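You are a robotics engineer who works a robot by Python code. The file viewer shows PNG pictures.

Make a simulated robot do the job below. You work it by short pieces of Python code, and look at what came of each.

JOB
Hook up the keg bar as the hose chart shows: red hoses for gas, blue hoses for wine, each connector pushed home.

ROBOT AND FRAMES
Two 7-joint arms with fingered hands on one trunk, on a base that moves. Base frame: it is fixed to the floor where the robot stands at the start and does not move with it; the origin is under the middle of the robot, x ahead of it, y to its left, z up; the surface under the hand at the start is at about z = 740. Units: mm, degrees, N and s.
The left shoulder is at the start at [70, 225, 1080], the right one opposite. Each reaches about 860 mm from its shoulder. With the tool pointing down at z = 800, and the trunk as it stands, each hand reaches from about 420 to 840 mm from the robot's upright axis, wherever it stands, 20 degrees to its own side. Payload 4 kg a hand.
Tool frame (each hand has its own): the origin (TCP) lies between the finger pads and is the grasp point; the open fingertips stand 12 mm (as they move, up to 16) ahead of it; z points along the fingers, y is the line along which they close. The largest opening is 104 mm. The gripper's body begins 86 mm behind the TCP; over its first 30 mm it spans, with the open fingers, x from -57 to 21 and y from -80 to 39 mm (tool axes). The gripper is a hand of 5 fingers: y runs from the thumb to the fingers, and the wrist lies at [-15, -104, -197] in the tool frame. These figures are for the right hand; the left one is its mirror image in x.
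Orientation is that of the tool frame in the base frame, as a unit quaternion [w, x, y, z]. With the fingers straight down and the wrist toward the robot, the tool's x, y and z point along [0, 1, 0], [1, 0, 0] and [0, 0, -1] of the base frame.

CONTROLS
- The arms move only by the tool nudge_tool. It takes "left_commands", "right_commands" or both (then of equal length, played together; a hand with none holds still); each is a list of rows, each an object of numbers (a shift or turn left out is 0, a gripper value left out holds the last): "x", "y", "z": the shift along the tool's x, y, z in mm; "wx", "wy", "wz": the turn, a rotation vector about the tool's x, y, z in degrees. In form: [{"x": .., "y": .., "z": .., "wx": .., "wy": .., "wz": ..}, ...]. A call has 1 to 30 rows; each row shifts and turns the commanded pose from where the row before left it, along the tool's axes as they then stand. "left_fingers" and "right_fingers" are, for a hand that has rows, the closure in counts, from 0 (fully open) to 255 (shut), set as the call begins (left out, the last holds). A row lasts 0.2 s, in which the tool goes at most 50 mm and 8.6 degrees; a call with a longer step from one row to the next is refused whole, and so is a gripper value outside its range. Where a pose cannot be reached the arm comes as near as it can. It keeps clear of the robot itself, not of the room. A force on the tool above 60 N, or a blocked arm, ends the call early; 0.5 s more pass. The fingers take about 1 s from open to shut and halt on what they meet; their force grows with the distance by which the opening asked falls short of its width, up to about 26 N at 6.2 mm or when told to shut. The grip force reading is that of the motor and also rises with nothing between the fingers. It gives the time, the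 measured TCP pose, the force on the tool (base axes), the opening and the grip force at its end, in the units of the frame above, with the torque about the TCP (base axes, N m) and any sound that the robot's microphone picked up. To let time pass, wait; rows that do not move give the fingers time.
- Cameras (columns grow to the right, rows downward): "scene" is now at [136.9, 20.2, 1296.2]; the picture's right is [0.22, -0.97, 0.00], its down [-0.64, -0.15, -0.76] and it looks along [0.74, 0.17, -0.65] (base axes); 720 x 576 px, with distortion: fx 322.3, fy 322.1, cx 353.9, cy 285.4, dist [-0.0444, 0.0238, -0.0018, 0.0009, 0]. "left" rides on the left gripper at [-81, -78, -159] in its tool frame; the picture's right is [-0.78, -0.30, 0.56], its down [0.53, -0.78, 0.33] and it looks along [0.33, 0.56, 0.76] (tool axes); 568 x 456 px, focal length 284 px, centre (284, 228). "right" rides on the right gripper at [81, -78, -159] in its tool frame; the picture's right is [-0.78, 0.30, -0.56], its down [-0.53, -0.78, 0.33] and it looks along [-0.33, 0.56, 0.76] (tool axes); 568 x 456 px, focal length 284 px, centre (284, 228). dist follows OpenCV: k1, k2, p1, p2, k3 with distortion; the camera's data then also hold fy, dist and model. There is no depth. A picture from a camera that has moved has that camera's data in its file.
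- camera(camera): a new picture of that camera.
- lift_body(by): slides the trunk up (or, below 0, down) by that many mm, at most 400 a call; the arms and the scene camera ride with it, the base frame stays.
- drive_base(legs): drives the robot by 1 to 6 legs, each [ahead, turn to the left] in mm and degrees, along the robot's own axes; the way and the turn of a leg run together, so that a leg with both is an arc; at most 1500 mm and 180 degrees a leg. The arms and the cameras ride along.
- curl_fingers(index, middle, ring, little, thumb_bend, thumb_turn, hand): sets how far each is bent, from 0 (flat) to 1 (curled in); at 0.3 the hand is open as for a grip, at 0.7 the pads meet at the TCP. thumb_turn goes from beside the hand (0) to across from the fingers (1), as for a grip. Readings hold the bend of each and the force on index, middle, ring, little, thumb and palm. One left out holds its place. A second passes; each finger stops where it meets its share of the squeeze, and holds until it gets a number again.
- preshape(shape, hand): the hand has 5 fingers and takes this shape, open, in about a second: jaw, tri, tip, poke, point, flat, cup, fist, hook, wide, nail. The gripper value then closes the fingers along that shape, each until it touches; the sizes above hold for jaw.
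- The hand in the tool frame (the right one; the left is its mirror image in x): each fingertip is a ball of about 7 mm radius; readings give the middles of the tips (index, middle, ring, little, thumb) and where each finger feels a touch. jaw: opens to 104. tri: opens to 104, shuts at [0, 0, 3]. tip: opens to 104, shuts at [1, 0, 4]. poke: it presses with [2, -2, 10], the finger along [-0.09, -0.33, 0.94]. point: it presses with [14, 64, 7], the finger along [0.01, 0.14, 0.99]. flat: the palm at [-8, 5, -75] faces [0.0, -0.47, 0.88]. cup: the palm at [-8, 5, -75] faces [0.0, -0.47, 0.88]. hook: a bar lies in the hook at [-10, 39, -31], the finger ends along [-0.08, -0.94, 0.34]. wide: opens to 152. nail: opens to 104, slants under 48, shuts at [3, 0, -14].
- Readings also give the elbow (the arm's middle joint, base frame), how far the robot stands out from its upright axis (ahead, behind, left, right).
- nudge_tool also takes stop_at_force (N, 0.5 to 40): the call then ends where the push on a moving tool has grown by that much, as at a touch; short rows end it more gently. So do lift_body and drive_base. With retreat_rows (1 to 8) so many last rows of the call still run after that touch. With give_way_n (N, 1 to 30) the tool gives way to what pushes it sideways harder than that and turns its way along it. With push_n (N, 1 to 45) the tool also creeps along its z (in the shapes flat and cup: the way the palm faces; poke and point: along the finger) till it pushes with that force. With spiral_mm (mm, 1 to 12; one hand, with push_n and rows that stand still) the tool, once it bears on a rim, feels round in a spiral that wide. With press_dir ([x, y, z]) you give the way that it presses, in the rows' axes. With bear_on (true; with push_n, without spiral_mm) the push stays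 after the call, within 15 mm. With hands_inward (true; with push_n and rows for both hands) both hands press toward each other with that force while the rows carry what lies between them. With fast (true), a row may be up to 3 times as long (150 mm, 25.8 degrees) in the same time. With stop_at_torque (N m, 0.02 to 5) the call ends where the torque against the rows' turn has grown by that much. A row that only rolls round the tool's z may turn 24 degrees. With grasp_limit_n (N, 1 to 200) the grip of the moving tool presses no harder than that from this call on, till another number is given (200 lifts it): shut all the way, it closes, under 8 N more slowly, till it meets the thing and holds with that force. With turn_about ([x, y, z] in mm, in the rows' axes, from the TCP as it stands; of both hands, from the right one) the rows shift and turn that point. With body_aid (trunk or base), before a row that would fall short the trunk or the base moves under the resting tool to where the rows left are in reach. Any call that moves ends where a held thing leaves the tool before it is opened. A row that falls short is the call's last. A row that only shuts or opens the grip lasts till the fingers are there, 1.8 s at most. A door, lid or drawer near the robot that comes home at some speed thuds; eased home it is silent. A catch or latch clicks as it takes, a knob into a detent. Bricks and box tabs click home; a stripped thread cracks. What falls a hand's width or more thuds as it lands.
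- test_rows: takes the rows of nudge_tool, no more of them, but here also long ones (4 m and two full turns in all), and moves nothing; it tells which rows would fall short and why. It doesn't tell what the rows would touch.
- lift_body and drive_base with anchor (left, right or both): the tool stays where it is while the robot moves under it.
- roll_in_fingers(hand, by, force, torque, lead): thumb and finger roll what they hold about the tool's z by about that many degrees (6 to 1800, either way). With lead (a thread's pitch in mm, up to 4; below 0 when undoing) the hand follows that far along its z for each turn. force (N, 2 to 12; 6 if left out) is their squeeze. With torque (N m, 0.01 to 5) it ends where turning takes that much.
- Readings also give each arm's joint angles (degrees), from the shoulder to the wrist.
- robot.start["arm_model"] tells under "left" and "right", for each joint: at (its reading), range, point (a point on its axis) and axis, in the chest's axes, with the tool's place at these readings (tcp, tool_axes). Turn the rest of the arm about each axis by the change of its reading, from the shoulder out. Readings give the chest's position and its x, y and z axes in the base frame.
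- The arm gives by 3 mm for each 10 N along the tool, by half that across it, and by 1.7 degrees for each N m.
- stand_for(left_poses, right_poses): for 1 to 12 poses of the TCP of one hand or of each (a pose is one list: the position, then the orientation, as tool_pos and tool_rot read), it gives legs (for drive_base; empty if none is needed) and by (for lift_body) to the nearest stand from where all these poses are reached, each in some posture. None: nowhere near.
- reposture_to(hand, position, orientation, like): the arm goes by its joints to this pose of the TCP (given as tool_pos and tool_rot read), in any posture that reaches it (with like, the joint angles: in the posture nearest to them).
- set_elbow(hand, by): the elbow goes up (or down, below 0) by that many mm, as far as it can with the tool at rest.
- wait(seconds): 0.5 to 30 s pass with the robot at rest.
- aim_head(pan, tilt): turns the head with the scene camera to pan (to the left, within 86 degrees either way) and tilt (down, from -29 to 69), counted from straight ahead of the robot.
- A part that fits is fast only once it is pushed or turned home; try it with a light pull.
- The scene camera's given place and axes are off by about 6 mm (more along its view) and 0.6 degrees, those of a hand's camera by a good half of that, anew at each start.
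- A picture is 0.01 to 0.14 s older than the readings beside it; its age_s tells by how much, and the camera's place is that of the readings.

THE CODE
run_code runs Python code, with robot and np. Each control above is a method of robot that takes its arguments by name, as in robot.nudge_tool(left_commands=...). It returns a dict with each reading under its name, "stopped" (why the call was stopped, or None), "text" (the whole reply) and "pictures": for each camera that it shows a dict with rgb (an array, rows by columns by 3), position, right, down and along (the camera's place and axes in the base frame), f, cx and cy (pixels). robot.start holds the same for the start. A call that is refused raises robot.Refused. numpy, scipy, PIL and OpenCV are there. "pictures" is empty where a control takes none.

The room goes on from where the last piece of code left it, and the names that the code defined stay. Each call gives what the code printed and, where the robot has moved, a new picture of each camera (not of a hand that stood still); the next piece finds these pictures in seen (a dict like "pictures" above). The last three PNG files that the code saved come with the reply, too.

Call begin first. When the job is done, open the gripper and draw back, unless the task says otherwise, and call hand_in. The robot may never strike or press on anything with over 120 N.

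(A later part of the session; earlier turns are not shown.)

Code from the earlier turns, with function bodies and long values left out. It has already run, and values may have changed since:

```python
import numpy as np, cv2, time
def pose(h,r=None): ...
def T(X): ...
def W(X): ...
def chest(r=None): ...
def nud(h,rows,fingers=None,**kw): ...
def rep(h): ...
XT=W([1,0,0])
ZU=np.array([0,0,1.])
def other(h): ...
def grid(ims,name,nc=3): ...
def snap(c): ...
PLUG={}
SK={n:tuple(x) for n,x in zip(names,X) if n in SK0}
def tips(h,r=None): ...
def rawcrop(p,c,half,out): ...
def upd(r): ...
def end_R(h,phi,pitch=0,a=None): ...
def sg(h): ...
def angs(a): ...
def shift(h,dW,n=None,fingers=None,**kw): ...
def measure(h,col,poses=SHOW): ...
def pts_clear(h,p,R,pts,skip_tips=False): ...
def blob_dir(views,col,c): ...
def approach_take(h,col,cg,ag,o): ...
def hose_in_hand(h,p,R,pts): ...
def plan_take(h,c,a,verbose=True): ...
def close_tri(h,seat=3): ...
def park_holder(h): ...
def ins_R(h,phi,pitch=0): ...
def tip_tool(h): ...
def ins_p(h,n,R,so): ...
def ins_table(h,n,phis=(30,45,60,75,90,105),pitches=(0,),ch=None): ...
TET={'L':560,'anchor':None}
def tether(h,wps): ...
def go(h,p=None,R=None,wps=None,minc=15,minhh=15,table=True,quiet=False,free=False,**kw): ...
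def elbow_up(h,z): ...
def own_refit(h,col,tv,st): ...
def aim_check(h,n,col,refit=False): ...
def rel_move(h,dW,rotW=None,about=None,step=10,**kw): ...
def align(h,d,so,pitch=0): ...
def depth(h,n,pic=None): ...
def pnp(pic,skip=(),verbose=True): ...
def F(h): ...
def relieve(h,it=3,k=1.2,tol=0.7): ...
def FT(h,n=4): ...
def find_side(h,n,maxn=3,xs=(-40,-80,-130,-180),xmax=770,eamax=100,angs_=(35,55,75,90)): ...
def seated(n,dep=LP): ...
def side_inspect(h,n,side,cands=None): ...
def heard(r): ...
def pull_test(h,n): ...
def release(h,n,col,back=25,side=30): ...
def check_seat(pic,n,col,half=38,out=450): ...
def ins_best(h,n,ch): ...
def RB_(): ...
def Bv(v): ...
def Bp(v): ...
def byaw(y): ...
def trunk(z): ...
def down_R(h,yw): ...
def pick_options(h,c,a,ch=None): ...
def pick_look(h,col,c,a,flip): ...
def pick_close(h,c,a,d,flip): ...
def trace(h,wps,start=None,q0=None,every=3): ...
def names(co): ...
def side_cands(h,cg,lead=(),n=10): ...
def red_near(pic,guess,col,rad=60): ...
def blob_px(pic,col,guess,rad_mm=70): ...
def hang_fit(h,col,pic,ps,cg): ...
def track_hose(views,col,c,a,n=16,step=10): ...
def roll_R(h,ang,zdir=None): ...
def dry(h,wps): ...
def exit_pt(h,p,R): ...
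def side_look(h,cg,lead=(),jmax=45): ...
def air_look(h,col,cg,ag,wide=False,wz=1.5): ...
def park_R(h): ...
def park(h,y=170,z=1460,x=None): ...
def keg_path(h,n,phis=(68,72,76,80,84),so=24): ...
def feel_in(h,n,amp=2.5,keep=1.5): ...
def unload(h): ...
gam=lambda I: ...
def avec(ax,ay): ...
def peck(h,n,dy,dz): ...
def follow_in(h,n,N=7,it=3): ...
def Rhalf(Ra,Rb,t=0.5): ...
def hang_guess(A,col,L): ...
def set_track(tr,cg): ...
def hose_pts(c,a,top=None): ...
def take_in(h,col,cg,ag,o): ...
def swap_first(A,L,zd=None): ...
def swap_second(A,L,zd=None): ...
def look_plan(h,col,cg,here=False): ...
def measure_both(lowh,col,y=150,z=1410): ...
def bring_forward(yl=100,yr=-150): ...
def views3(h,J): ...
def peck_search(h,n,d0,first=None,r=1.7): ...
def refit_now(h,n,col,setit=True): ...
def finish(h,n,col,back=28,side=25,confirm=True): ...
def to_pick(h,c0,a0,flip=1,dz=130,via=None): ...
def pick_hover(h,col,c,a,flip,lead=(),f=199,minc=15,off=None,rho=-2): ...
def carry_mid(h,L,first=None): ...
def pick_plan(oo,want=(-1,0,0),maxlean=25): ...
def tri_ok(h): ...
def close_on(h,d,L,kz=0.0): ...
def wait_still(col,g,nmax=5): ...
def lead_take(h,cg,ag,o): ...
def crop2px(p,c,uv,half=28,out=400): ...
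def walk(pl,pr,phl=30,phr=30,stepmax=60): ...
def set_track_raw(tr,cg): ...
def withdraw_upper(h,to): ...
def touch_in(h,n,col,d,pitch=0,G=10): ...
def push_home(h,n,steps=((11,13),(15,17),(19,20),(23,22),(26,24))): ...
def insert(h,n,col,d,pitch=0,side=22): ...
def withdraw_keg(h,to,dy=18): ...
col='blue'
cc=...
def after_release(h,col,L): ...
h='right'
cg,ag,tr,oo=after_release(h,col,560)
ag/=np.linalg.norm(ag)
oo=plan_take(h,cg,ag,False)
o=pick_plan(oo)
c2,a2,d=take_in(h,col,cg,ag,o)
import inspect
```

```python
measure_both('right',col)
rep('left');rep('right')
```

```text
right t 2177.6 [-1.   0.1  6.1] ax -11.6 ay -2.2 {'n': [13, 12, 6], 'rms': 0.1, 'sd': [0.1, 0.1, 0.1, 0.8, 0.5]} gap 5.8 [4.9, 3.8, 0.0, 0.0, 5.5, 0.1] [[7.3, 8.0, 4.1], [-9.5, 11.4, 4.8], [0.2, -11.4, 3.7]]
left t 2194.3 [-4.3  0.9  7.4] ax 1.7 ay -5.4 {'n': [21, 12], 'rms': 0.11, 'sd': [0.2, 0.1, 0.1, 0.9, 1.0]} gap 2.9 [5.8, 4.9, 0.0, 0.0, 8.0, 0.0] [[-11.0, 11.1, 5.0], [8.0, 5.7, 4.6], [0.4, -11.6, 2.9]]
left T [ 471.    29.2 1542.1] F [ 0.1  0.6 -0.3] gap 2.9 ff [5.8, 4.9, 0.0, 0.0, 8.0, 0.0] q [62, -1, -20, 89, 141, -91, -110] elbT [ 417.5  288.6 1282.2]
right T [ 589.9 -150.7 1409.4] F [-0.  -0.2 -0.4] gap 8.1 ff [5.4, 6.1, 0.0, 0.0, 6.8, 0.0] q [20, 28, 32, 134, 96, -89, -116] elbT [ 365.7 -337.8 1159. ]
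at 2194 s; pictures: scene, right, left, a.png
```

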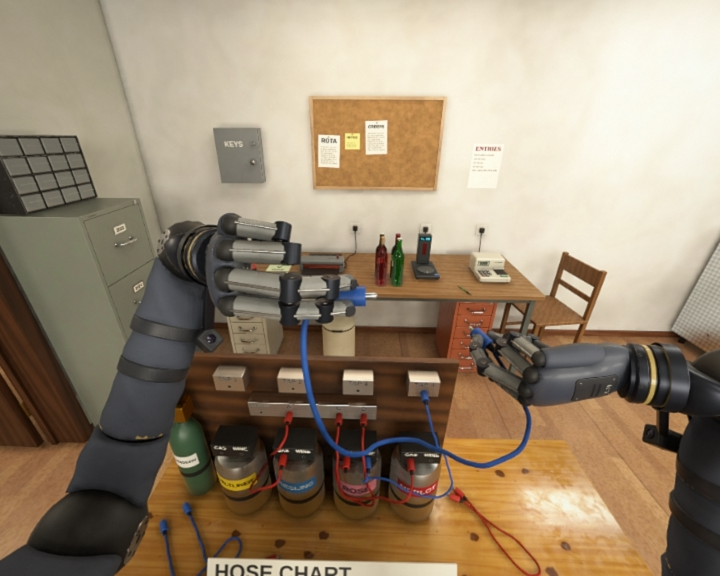

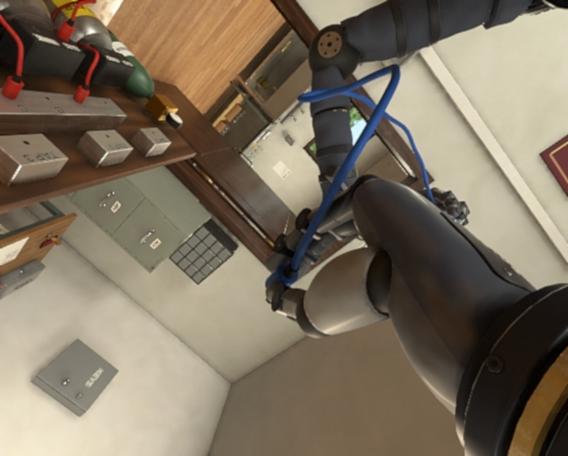

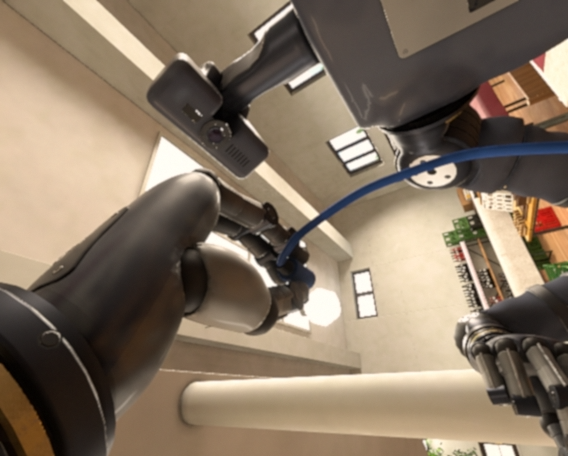

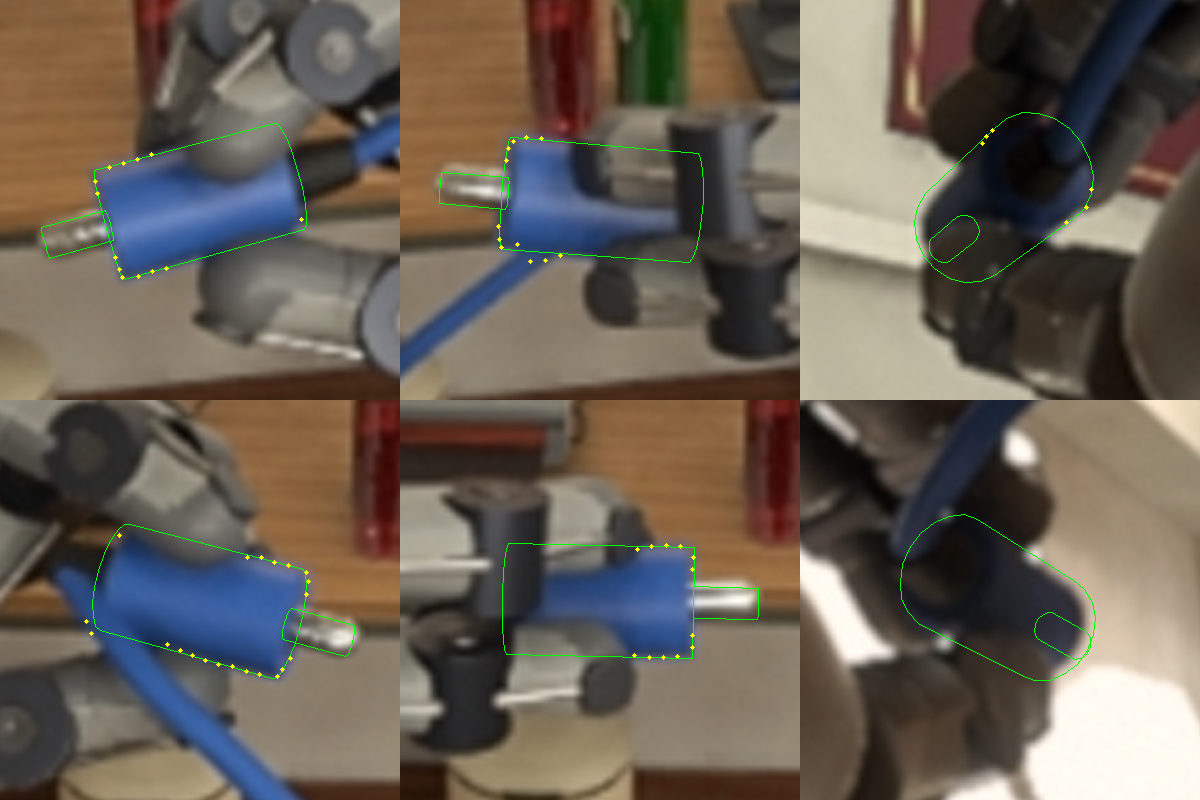

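```python
park('left',130,1450)
ch=None
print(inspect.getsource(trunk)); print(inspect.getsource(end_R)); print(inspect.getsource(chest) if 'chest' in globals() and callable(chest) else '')
print(TET,PLUG)
bring_forward()
ins_table('right','T3',phis=(20,30,40,50))
ins_table('left','Vew',phis=(68,76,84),pitches=(2,))
```

```text
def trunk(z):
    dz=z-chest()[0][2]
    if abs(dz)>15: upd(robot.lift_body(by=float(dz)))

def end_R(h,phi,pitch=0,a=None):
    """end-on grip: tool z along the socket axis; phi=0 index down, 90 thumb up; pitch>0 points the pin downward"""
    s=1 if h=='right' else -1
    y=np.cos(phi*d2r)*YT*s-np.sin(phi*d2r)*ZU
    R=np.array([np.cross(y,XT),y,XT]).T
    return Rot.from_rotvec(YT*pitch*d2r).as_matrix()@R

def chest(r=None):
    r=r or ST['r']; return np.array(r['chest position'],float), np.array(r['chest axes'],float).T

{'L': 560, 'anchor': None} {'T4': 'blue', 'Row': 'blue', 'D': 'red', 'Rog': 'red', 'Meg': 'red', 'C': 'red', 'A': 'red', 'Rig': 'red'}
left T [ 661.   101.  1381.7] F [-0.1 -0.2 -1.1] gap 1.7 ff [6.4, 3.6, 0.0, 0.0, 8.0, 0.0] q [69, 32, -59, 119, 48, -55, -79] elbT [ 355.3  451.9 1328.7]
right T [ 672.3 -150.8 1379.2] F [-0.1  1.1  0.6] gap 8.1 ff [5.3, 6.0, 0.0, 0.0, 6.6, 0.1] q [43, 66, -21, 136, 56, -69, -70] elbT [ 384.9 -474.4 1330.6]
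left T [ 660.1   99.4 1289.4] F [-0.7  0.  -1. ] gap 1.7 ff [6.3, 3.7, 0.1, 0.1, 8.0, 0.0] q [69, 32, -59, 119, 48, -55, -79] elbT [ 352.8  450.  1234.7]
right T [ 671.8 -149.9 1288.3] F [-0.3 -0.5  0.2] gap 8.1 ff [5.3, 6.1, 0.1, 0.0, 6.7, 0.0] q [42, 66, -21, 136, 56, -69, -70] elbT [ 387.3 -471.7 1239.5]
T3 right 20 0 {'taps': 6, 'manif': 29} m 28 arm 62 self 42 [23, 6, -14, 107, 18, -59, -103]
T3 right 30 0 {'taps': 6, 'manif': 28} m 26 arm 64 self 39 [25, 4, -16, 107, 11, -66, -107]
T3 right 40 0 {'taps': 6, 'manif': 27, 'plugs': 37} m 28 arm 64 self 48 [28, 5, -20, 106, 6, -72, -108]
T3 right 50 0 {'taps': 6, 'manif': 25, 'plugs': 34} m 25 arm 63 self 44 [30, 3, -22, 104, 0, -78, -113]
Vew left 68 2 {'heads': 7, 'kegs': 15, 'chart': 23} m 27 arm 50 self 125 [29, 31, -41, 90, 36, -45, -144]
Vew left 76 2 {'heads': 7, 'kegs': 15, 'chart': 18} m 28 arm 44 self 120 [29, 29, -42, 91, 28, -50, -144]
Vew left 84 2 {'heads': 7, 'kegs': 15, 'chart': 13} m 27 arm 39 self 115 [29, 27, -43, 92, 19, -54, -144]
at 2207 s; pictures: scene, right, left
```

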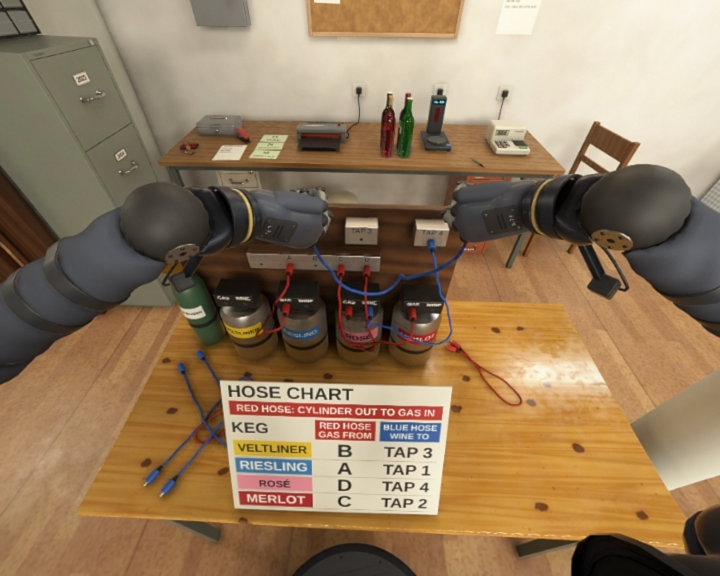

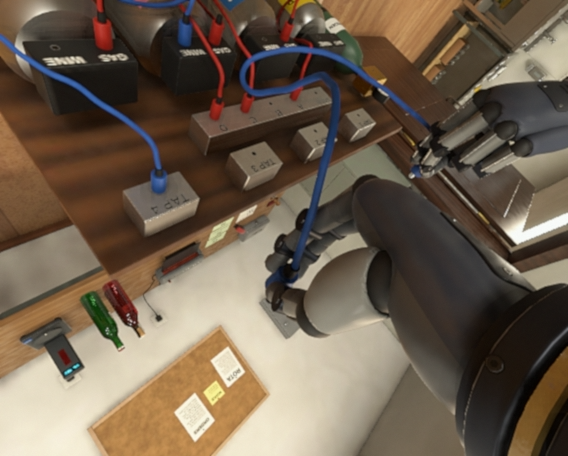

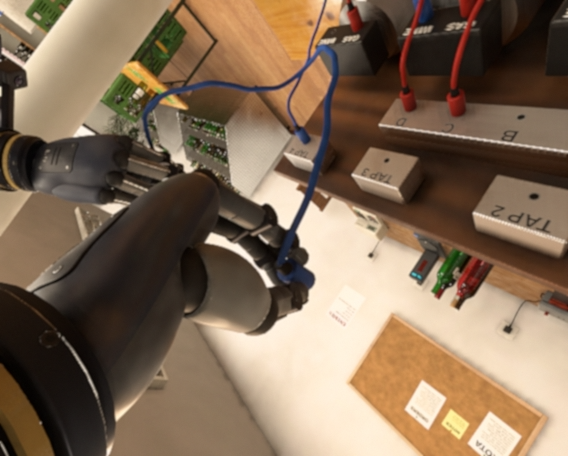

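```python
walk([655,250,1190],[690,17,1200],stepmax=85)
h='right';n='T3';col='blue'
R=ins_R(h,32); elbow_up(h,1190); go(h,wps=[(ins_p(h,n,R,60)+ZU*40,R),(ins_p(h,n,R,26),R)],minc=10,step=15)
d,J=aim_check(h,n,col); views3(h,J)
```

```text
right T [ 688.8   16.4 1200.3] F [ 0.1 -0.  -0.8] gap 8.1 ff [5.1, 6.1, 0.0, 0.0, 6.8, 0.0] q [57, 39, -59, 126, 22, -74, -53] elbT [ 482.9 -345.5 1194.5]
right T [ 744.5   15.9 1114.6] F [-0.1 -0.5 -0.4] gap 8.1 ff [4.9, 6.1, 0.1, 0.1, 6.7, 0.0] q [51, 38, -63, 112, 15, -59, -56] elbT [ 465.6 -345.1 1169.8]
own refit dc [-0.7 -0.2 -0.1] ax -12.4 ay -2.1 (was ax -11.6 ay -2.2) {'n': [11], 'rms': 0.04, 'sd': [0.2, 0.3, 0.4, 0.7, 0.6]}
hole score 0.89 seen offset (right,up) -0.6 0.9 | tip->hole T [24.9  1.2  1.7] | axis yaw -0.1 pitch up -0.0
at 2222 s; pictures: scene, right, left, a.png
```

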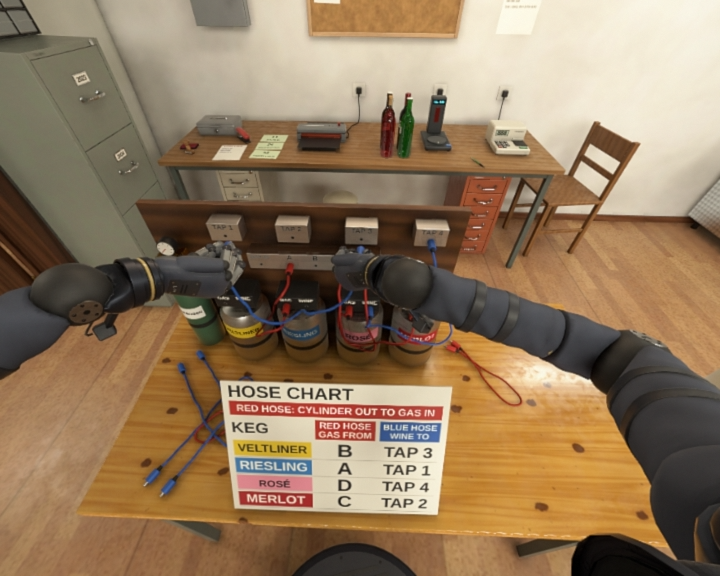

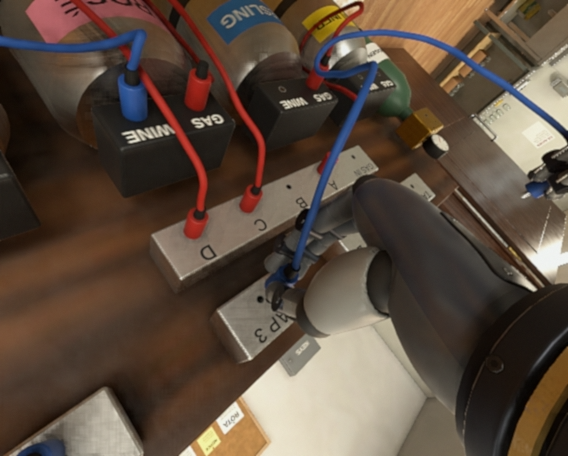

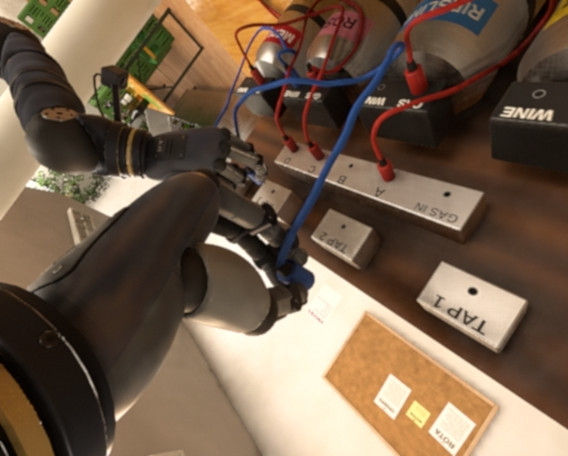

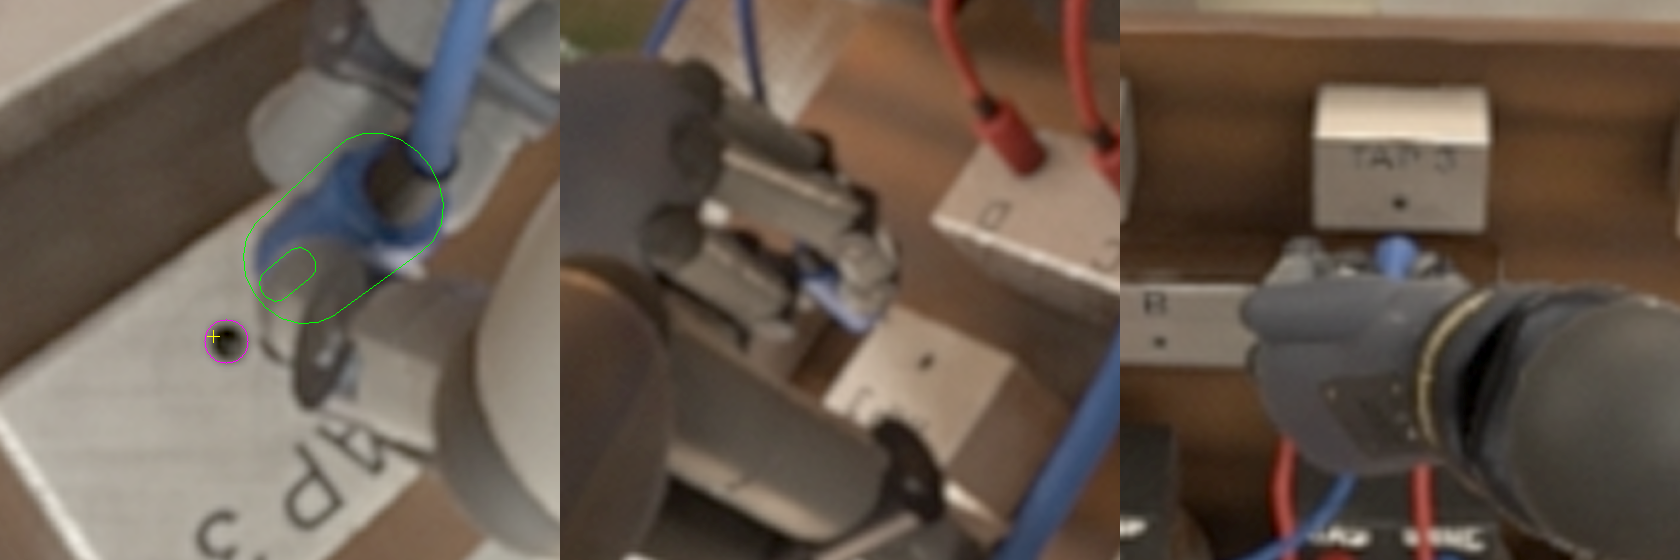

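```python
d,_=aim_check(h,n,col,refit=True)
ok,dd=insert(h,n,col,d,0,side=22)
```

```text
own refit dc [-0.7 -0.2 -0.1] ax -12.3 ay -2.1 (was ax -11.6 ay -2.2) {'n': [11], 'rms': 0.06, 'sd': [0.2, 0.3, 0.4, 0.7, 0.5]}
hole score 0.89 seen offset (right,up) -0.6 0.9 | tip->hole T [24.9  0.9  0.7] | axis yaw 0.5 pitch up 0.5
own refit dc [-0.  -0.2  0.1] ax -12.5 ay -1.3 (was ax -12.3 ay -2.1) {'n': [11], 'rms': 0.11, 'sd': [0.2, 0.3, 0.4, 0.8, 0.5]}
hole score 0.85 seen offset (right,up) 0.1 0.9 | tip->hole T [12.4 -0.8 -1.1] | axis yaw -0.0 pitch up 0.1
STOPPED: stopped in row 6 (right hand): the force on the tool changed by as much as was asked; the commanded pose now l
T3 tip rel hole [1.3 0.4 0.6] F [-4.5 -0.9  0.9] gap 5.5 [5.7, 7.9, 0.1, 0.1, 11.0, 0.1]
T3 tip rel hole [1.9 0.5 1.1] F [-5.9  0.3  0.2] gap 5.6 [5.9, 8.4, 0.0, 0.1, 10.7, 0.0]
T3 tip rel hole [2.  0.8 1.6] F [-5.4 -0.1 -0.4] gap 5.6 [6.0, 8.5, 0.1, 0.0, 10.7, 0.1]
T3 tip rel hole [2.1 0.8 1.6] F [-5.9  0.6 -0.2] gap 5.6 [5.9, 8.4, 0.0, 0.0, 10.7, 0.0]
snap False
refit [-1.7 -0.6  6.3] ax -12.1 ay -0.1 {'n': [11], 'rms': 0.03, 'sd': [0.3, 0.4, 0.6, 1.3, 0.8]} | axis yaw,pitch [ 1.6 -1.2] tip [2.6 1.  1.3]
at 2236 s; pictures: scene, right, a.png
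```

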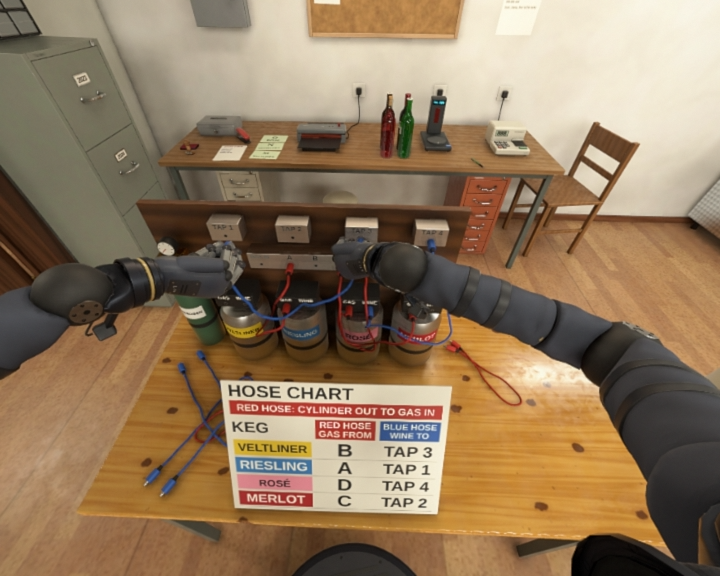

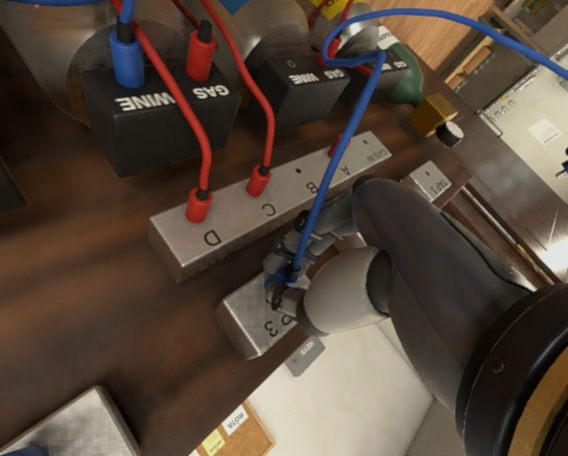

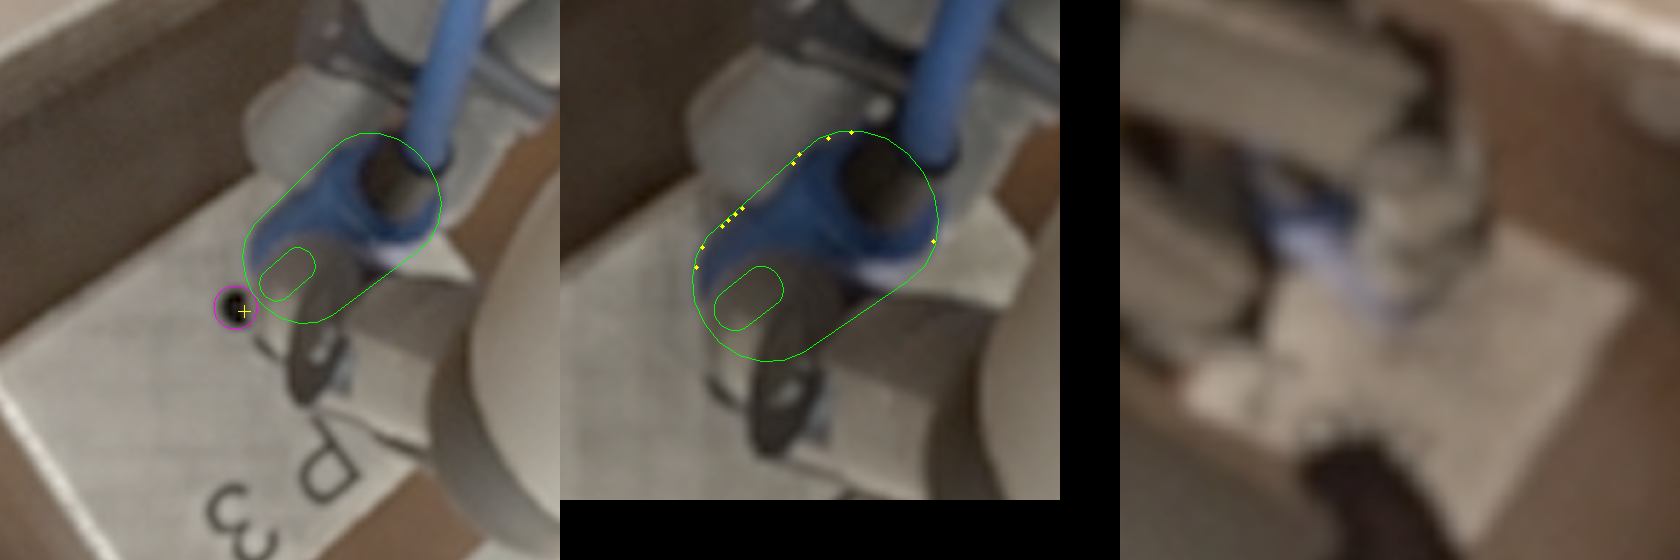

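```python
feel_in(h,n); depth(h,n)
```

```text
base [-2.6  0.6 -0.1]
[-2.5 -1.4  0.8] [-2.1  1.9  0.3]
[-2.6 -0.1 -1.8] [-2.3 -0.7  2.5]
T3 tip rel hole [ 1.6  0.7 -0.2] F [-2.4 -1.1  0.6] gap 6.0 [6.3, 8.5, 0.1, 0.0, 10.4, 0.0]
at 2245 s; pictures: scene
```

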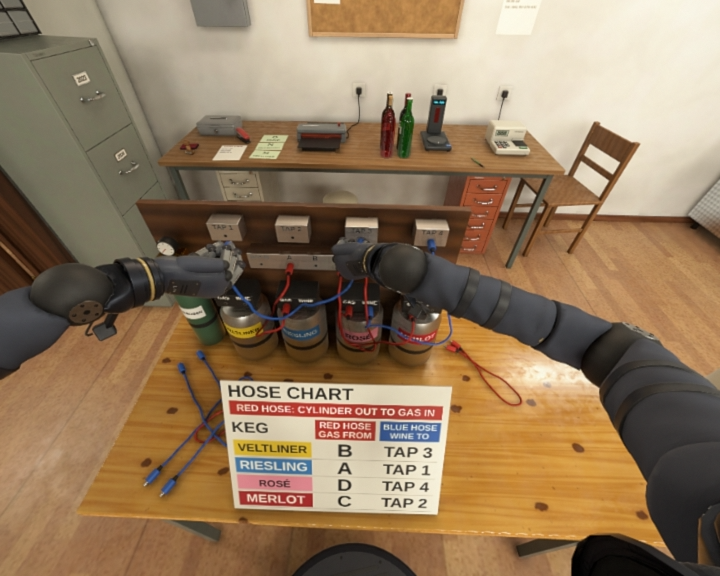

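```python
relieve(h,2)
dd=follow_in(h,n,N=8)
grid([refit_now(h,n,col,False),gam(rawcrop(snap('left'),W(SK[n]),40,560))],'a.png')
```

```text
T3 tip rel hole [3.8 1.2 1.2] F [-7.1 -1.3  0.4] gap 6.0 [6.3, 8.7, 0.1, 0.0, 11.0, 0.1]
T3 tip rel hole [3.9 1.1 1. ] F [-8.4  0.4 -0.2] gap 6.0 [6.4, 8.7, 0.0, 0.0, 10.8, 0.1]
T3 tip rel hole [3.9 1.1 1. ] F [-7.1 -0.4  0.1] gap 6.0 [6.3, 8.6, 0.0, 0.1, 10.8, 0.0]
refit [-1.9 -0.3  6.1] ax -12.4 ay -1.1 {'n': [12], 'rms': 0.07, 'sd': [0.3, 0.4, 0.6, 1.2, 0.7]} | axis yaw,pitch [ 0.9 -0.5] tip [4.1 1.4 1.4]
at 2253 s; pictures: scene, a.png
```

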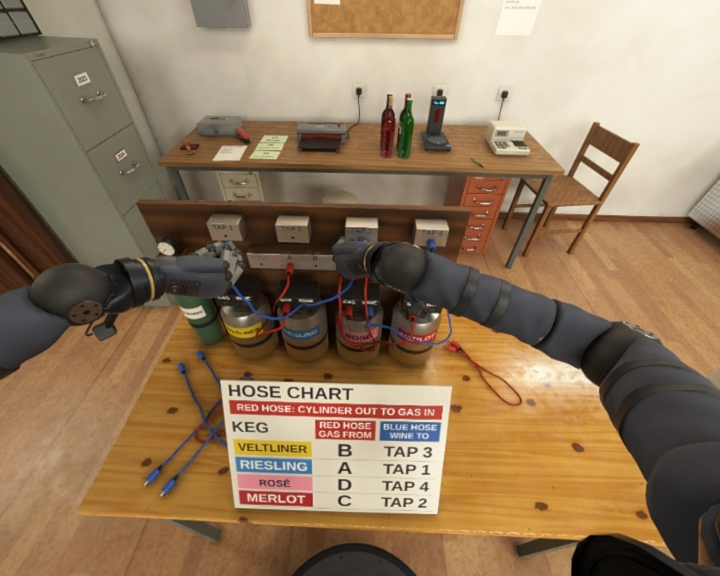

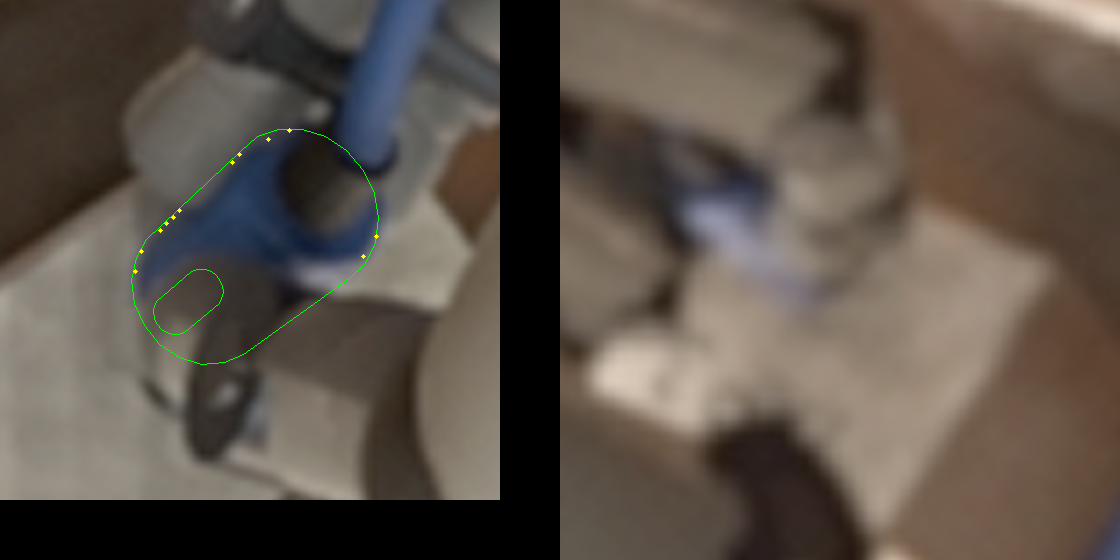

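```python
ok=push_home(h,n); print(ok)
if ok: nud(h,[{}],fingers=255,grasp_limit_n=14); finish(h,n,col,28,22,confirm=False)
```

```text
T3 tip rel hole [3.7 0.7 0.9] F [-11.4  -0.6  -0.3] gap 4.4 [6.5, 8.4, 0.0, 0.0, 14.3, 0.0]
T3 tip rel hole [4.4 1.  2. ] F [-15.3  -0.6  -0.8] gap 4.8 [8.4, 11.9, 0.0, 0.1, 20.1, 0.1]
T3 tip rel hole [ 5.8 -0.   0.5] F [-17.9  -2.3  -1.5] gap 5.1 [12.1, 12.7, 0.0, 0.0, 23.2, 0.0]
T3 tip rel hole [ 7.9 -0.8  2.3] F [-22.5  -4.8   1.3] gap 4.7 [11.4, 15.5, 0.0, 0.0, 23.7, 0.0]
>> heard: snap
T3 tip rel hole [15.9 -8.9  4.4] F [-26.5 -13.1   5.5] gap 0.8 [7.0, 9.9, 0.0, 0.0, 26.7, 0.0]
[[9.8, 2.0, 3.2], [-11.5, -3.1, -1.6], [3.0, 0.0, -0.5]]
True
pull [ 3.8 -0.5  4.3] after 4.0 mm
T3 tip rel hole [14.7 -9.8 10.7] F [ 4.1 -0.8  5. ] gap 0.0 [21.5, 27.7, 0.0, 0.0, 3.7, 0.0]
holds True
STOPPED: stopped in row 2 (right hand): the force on the tool changed by as much as was asked; the commanded pose now l
right T [ 784.5   -6.  1135.3] F [ -6.4 -10.6   6.5] gap 33.4 ff [37.6, 53.4, 0.1, 0.0, 0.0, 0.1] q [54, 39, -61, 106, 18, -55, -59] elbT [ 474.2 -343.6 1184.2]
stopped in row 2 (right hand): the force on the tool changed by as much as was asked; the commanded pose now lies on the row's line, as far along as the tool got
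{'board': 37, 'taps': 0, 'plugs': -8}
pnp ['IN', 'B', 'T1', 'Riw'] shift T [-1.4 -0.4 -1.6] rot [0.03, 0.03, -0.01] res 0.11
T3 gap to face 4.5 {'n': [11], 'rms': 0.1, 'sd': [0.7, 0.3, 0.3, 1.4, 0.7]}
at 2285 s; pictures: scene, right, a.png
```

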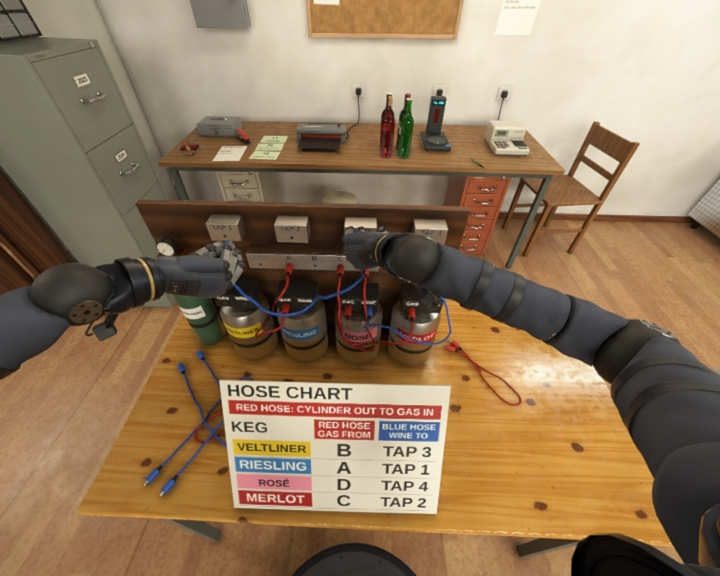

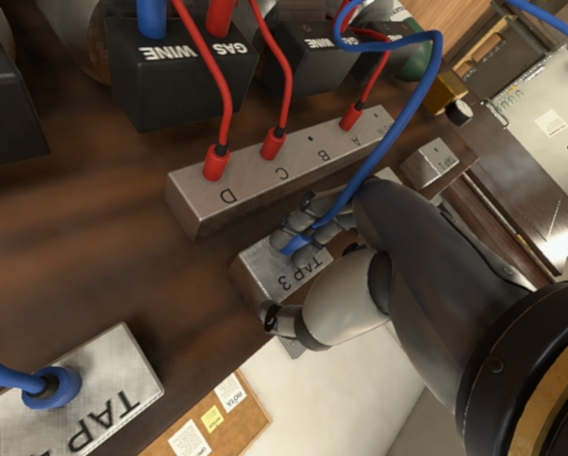

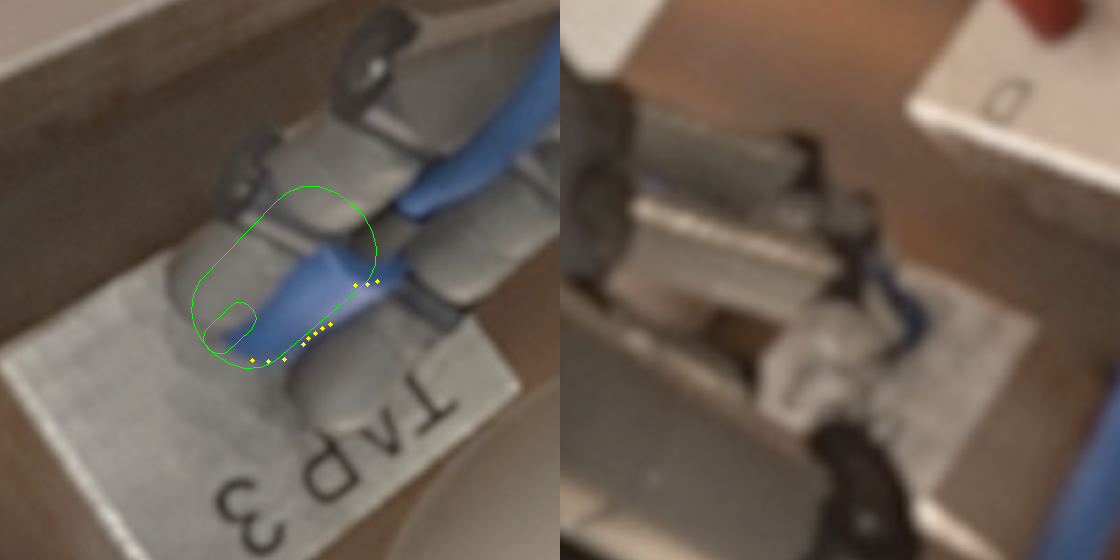

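```python
r=upd(robot.wait(seconds=0.5)) if False else robot.wait(seconds=0.5); upd(r); print(r['text'])
p,R=pose(h); print('barrel centre in tool', R.T@(W(SK[n])-XT*13-p), 'axis', R.T@XT)
print(tips(h)); print(R.T@np.array(r['right_force']))
```

```text
t: 2285.2
left_tool_pos: [599.9, 357.7, 1192.5]
left_tool_rot: [-0.213, 0.716, -0.152, 0.647]
left_force: [0.0, -0.5, 0.7]
left_mean force: [-0.03, -0.24, -0.46]
left_torque: [0.01, 0.01, -0.01]
left_finger_gap: 1.1
left_grip_force: 6.7
left_shape: tri
left_bend: [0.65, 0.71, 1.0, 1.0, 0.68, 1.0]
left_finger forces: [6.4, 3.3, 0.1, 0.0, 7.2, 0.0]
left_fingertips: [[-9.8, 9.6, 5.3], [8.6, 4.2, 4.4], [24.6, -3.7, -64.7], [36.5, -5.8, -71.0], [-0.2, -11.8, 3.2]]
left_touch: [[-6.9, 7.0, 5.1], [4.8, 1.5, 3.7], -, -, [0.1, -7.0, 4.2]]
left_joint angles: [57.3, 57.8, -61.5, 116.6, 67.7, -28.8, -104.6]
left_elbow: [128.8, 566.3, 1234.2]
right_tool_pos: [772.7, 131.3, 1136.4]
right_tool_rot: [0.629, -0.238, 0.723, -0.157]
right_force: [-3.9, -10.7, 4.6]
right_mean force: [-3.73, -10.56, 4.98]
right_torque: [0.06, -0.23, 0.04]
right_finger_gap: 31.1
right_grip_force: 0.1
right_shape: tri
right_bend: [0.55, 0.58, 0.95, 0.96, 0.58, 1.0]
right_finger forces: [40.4, 57.6, 0.0, 0.0, 0.0, 0.0]
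right_fingertips: [[12.2, 24.9, 4.9], [-10.2, 23.1, 3.6], [-24.8, -7.6, -54.7], [-35.9, -8.2, -62.1], [-0.1, -24.5, 3.2]]
right_touch: [[10.5, 33.1, -11.1], [-7.0, 27.4, 7.8], -, -, -]
right_joint angles: [54.2, 38.8, -61.3, 106.4, 18.5, -55.2, -58.9]
right_elbow: [528.0, -257.4, 1184.4]
trunk travel left (down, up): [-826.0, 114.0]
robot x, y, heading: [99.3, 18.9, 22.1]
stands out: [689.0, 270.0, 569.0, 496.0]
chest position: [96.2, 14.7, 1330.9]
chest axes: [[0.9256, 0.3785, 0.0021], [-0.3785, 0.9256, 0.0016], [-0.0014, -0.0023, 1.0]]
head pan, tilt: [-10.1, 44.9]
barrel centre in tool [ 5.4 29.7  2.2] axis [-0.2  0.   1. ]
[[ 12.2  24.9   4.9]
 [-10.2  23.1   3.6]
 [-24.8  -7.6 -54.7]
 [-35.9  -8.2 -62.1]
 [ -0.1 -24.5   3.2]]
[  2.3 -10.8  -5.3]
at 2285 s; pictures: scene
```

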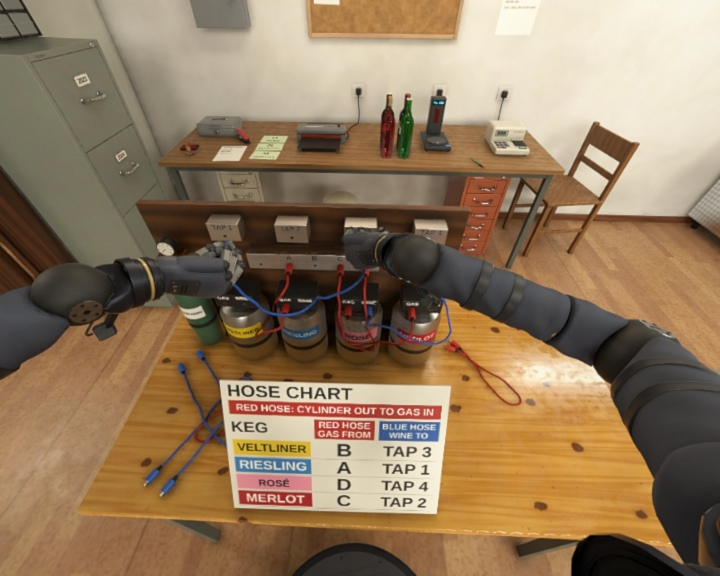

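```python
def stat(h):
    r=nud(h,[{}]*3); p,R=pose(h); f=np.array(r[h+'_mean force'])
    print('bar',R.T@(W(SK[n])-XT*13-p),'Ft',R.T@f,'FT',T(f),'ff',r[h+'_finger forces'][:2],r[h+'_finger forces'][4],'tips',tips(h)[:2].tolist(),'touch',r[h+'_touch'][:2],heard(r)); return T(f),r
for i in range(4):
    nud(h,[dict(x=0.3,y=-2.0,z=-0.7)])
    f,r=stat(h)
    if f[0]>6 or max(r[h+'_finger forces'])>65: break
```

```text
bar [12.  31.1  2.6] Ft [-3.4 -9.4 -5.2] FT [-4.6 -5.9  8.5] ff [29.1, 49.5] 0.0 tips [[4.0, 6.7, 0.7], [-5.7, 30.6, 6.1]] touch [[3.7, 26.0, -16.3], [-5.0, 31.3, 5.3]] []
bar [ 1.3 31.7  2.9] Ft [ -0.  -11.6  -6.6] FT [-6.4 -9.2  7.3] ff [7.6, 5.2] 0.1 tips [[12.0, 37.5, 4.8], [-8.3, 16.2, 4.2]] touch [[8.4, 37.9, 3.8], [-4.7, 37.0, -5.7]] []
>> heard: pop
bar [ 5.1 28.   2.9] Ft [-1.5 -0.6 -2.2] FT [-1.9  0.5  2. ] ff [3.7, 4.4] 0.0 tips [[6.8, 16.0, 2.3], [-8.5, 28.7, 5.0]] touch [[6.2, 33.3, -7.3], [-1.4, 41.3, -6.0]] ['heard: pop']
bar [ 4.1 32.8  3.5] Ft [ 0.1 -2.7 -2.1] FT [-2.  -2.1  1.7] ff [3.9, 2.8] 0.0 tips [[8.6, 23.7, 5.7], [-9.7, 21.6, 3.7]] touch [[7.4, 38.9, -6.7], [-4.6, 39.3, -6.0]] []
at 2293 s; pictures: scene
```

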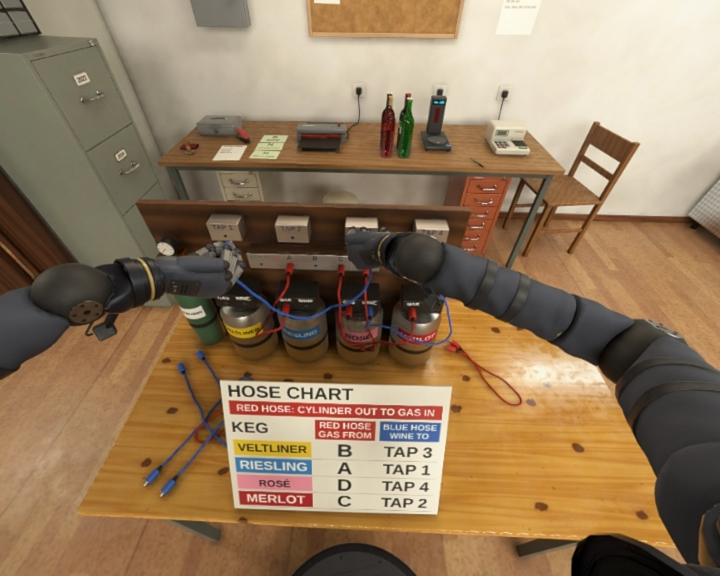

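```python
pr=snap('right'); pl=snap('left'); ps_=snap('scene')
p,R=pose(h)
grid([gam(rawcrop(pr,W(SK[n])-XT*15,50,560)),gam(rawcrop(pl,W(SK[n])-XT*15,60,560)),gam(rawcrop(ps_,W(SK[n])-XT*15,70,560))],'a.png')
from PIL import Image
Image.fromarray(pr['rgb']).save('b.png'); Image.fromarray(pl['rgb']).save('c.png')
stat(h)
```

```text
bar [ 4.2 32.9  3.2] Ft [ 0.1 -2.2 -2.5] FT [-2.4 -1.7  1.5] ff [3.0, 2.4] 0.0 tips [[9.0, 23.2, 4.1], [-9.1, 23.3, 3.4]] touch [[7.0, 38.2, -6.5], [-4.3, 40.4, -5.1]] []
at 2294 s; pictures: scene, a.png, b.png, c.png
```

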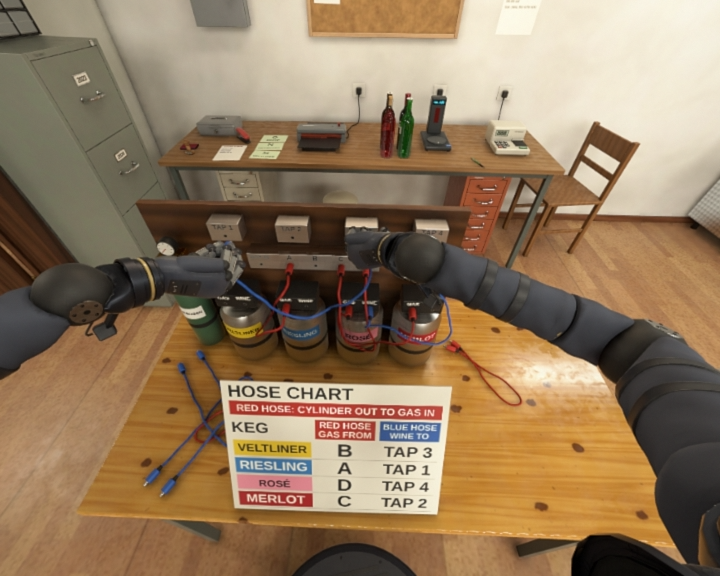

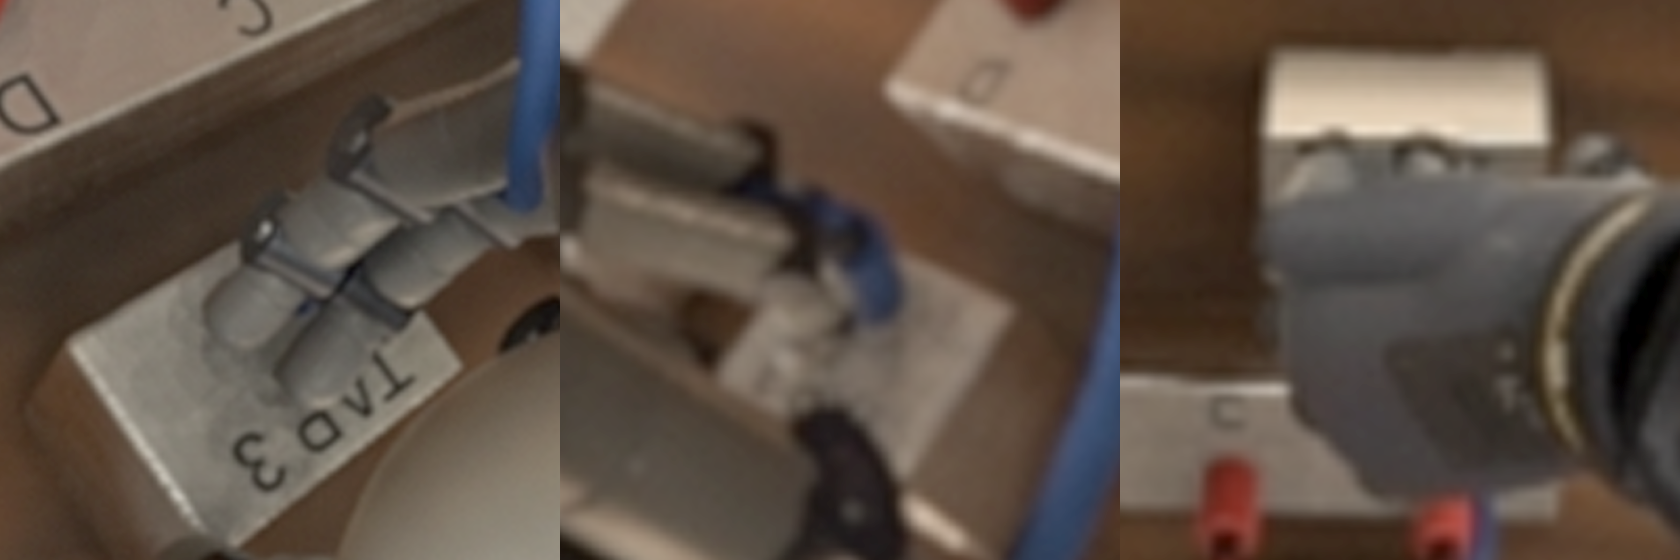

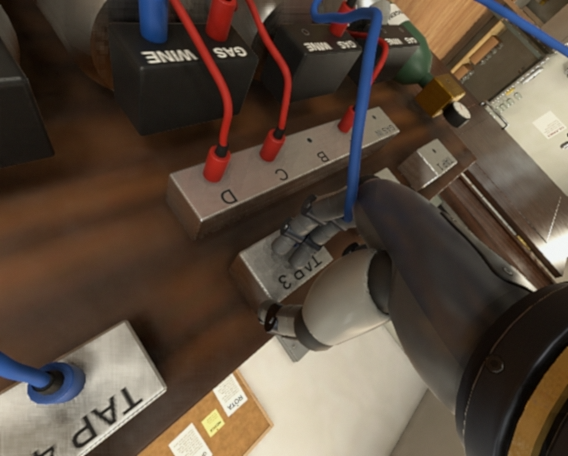

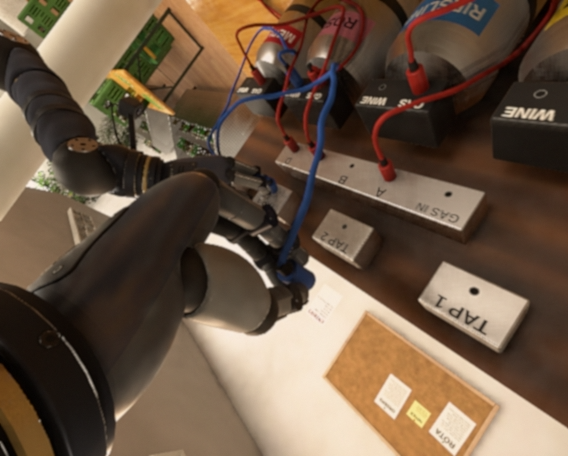

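```python
PLUG.pop('T3',None); TET['anchor']=None; TET['L']=560
go('left',W([645,170,1400]),ins_R('left',30),step=20,ang=7)
r=shift('right',-XT*30,n=8,stop_at_force=4); print(r['stopped']); stat('right')
pr=snap('right'); pl=snap('left'); ps_=snap('scene'); p,R=pose('right'); cc=p+R@[0,40,0]
grid([gam(rawcrop(pr,cc,60,560)),gam(rawcrop(pl,cc,80,560)),gam(rawcrop(ps_,cc,80,560))],'a.png')
```

```text
left T [ 645.9  170.4 1399.2] F [-0.2 -0.2 -0.1] gap 1.1 ff [6.5, 3.4, 0.0, 0.1, 7.1, 0.0] q [84, 42, -53, 116, 73, -57, -86] elbT [ 324.6  495.  1314.5]
None
Traceback (most recent call last):
  File "code260", line 3, in <module>
    r=shift('right',-XT*30,n=8,stop_at_force=4); print(r['stopped']); stat('right')
                                                                      ~~~~^^^^^^^^^
  File "code258", line 3, in stat
    print('bar',R.T@(W(SK[n])-XT*13-p),'Ft',R.T@f,'FT',T(f),'ff',r[h+'_finger forces'][:2],r[h+'_finger forces'][4],'tips',tips(h)[:2].tolist(),'touch',r[h+'_touch'][:2],heard(r)); return T(f),r
                                                                                                                                                        ~^^^^^^^^^^^^
KeyError: 'right_touch'
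at 2301 s; pictures: scene, right, left
```

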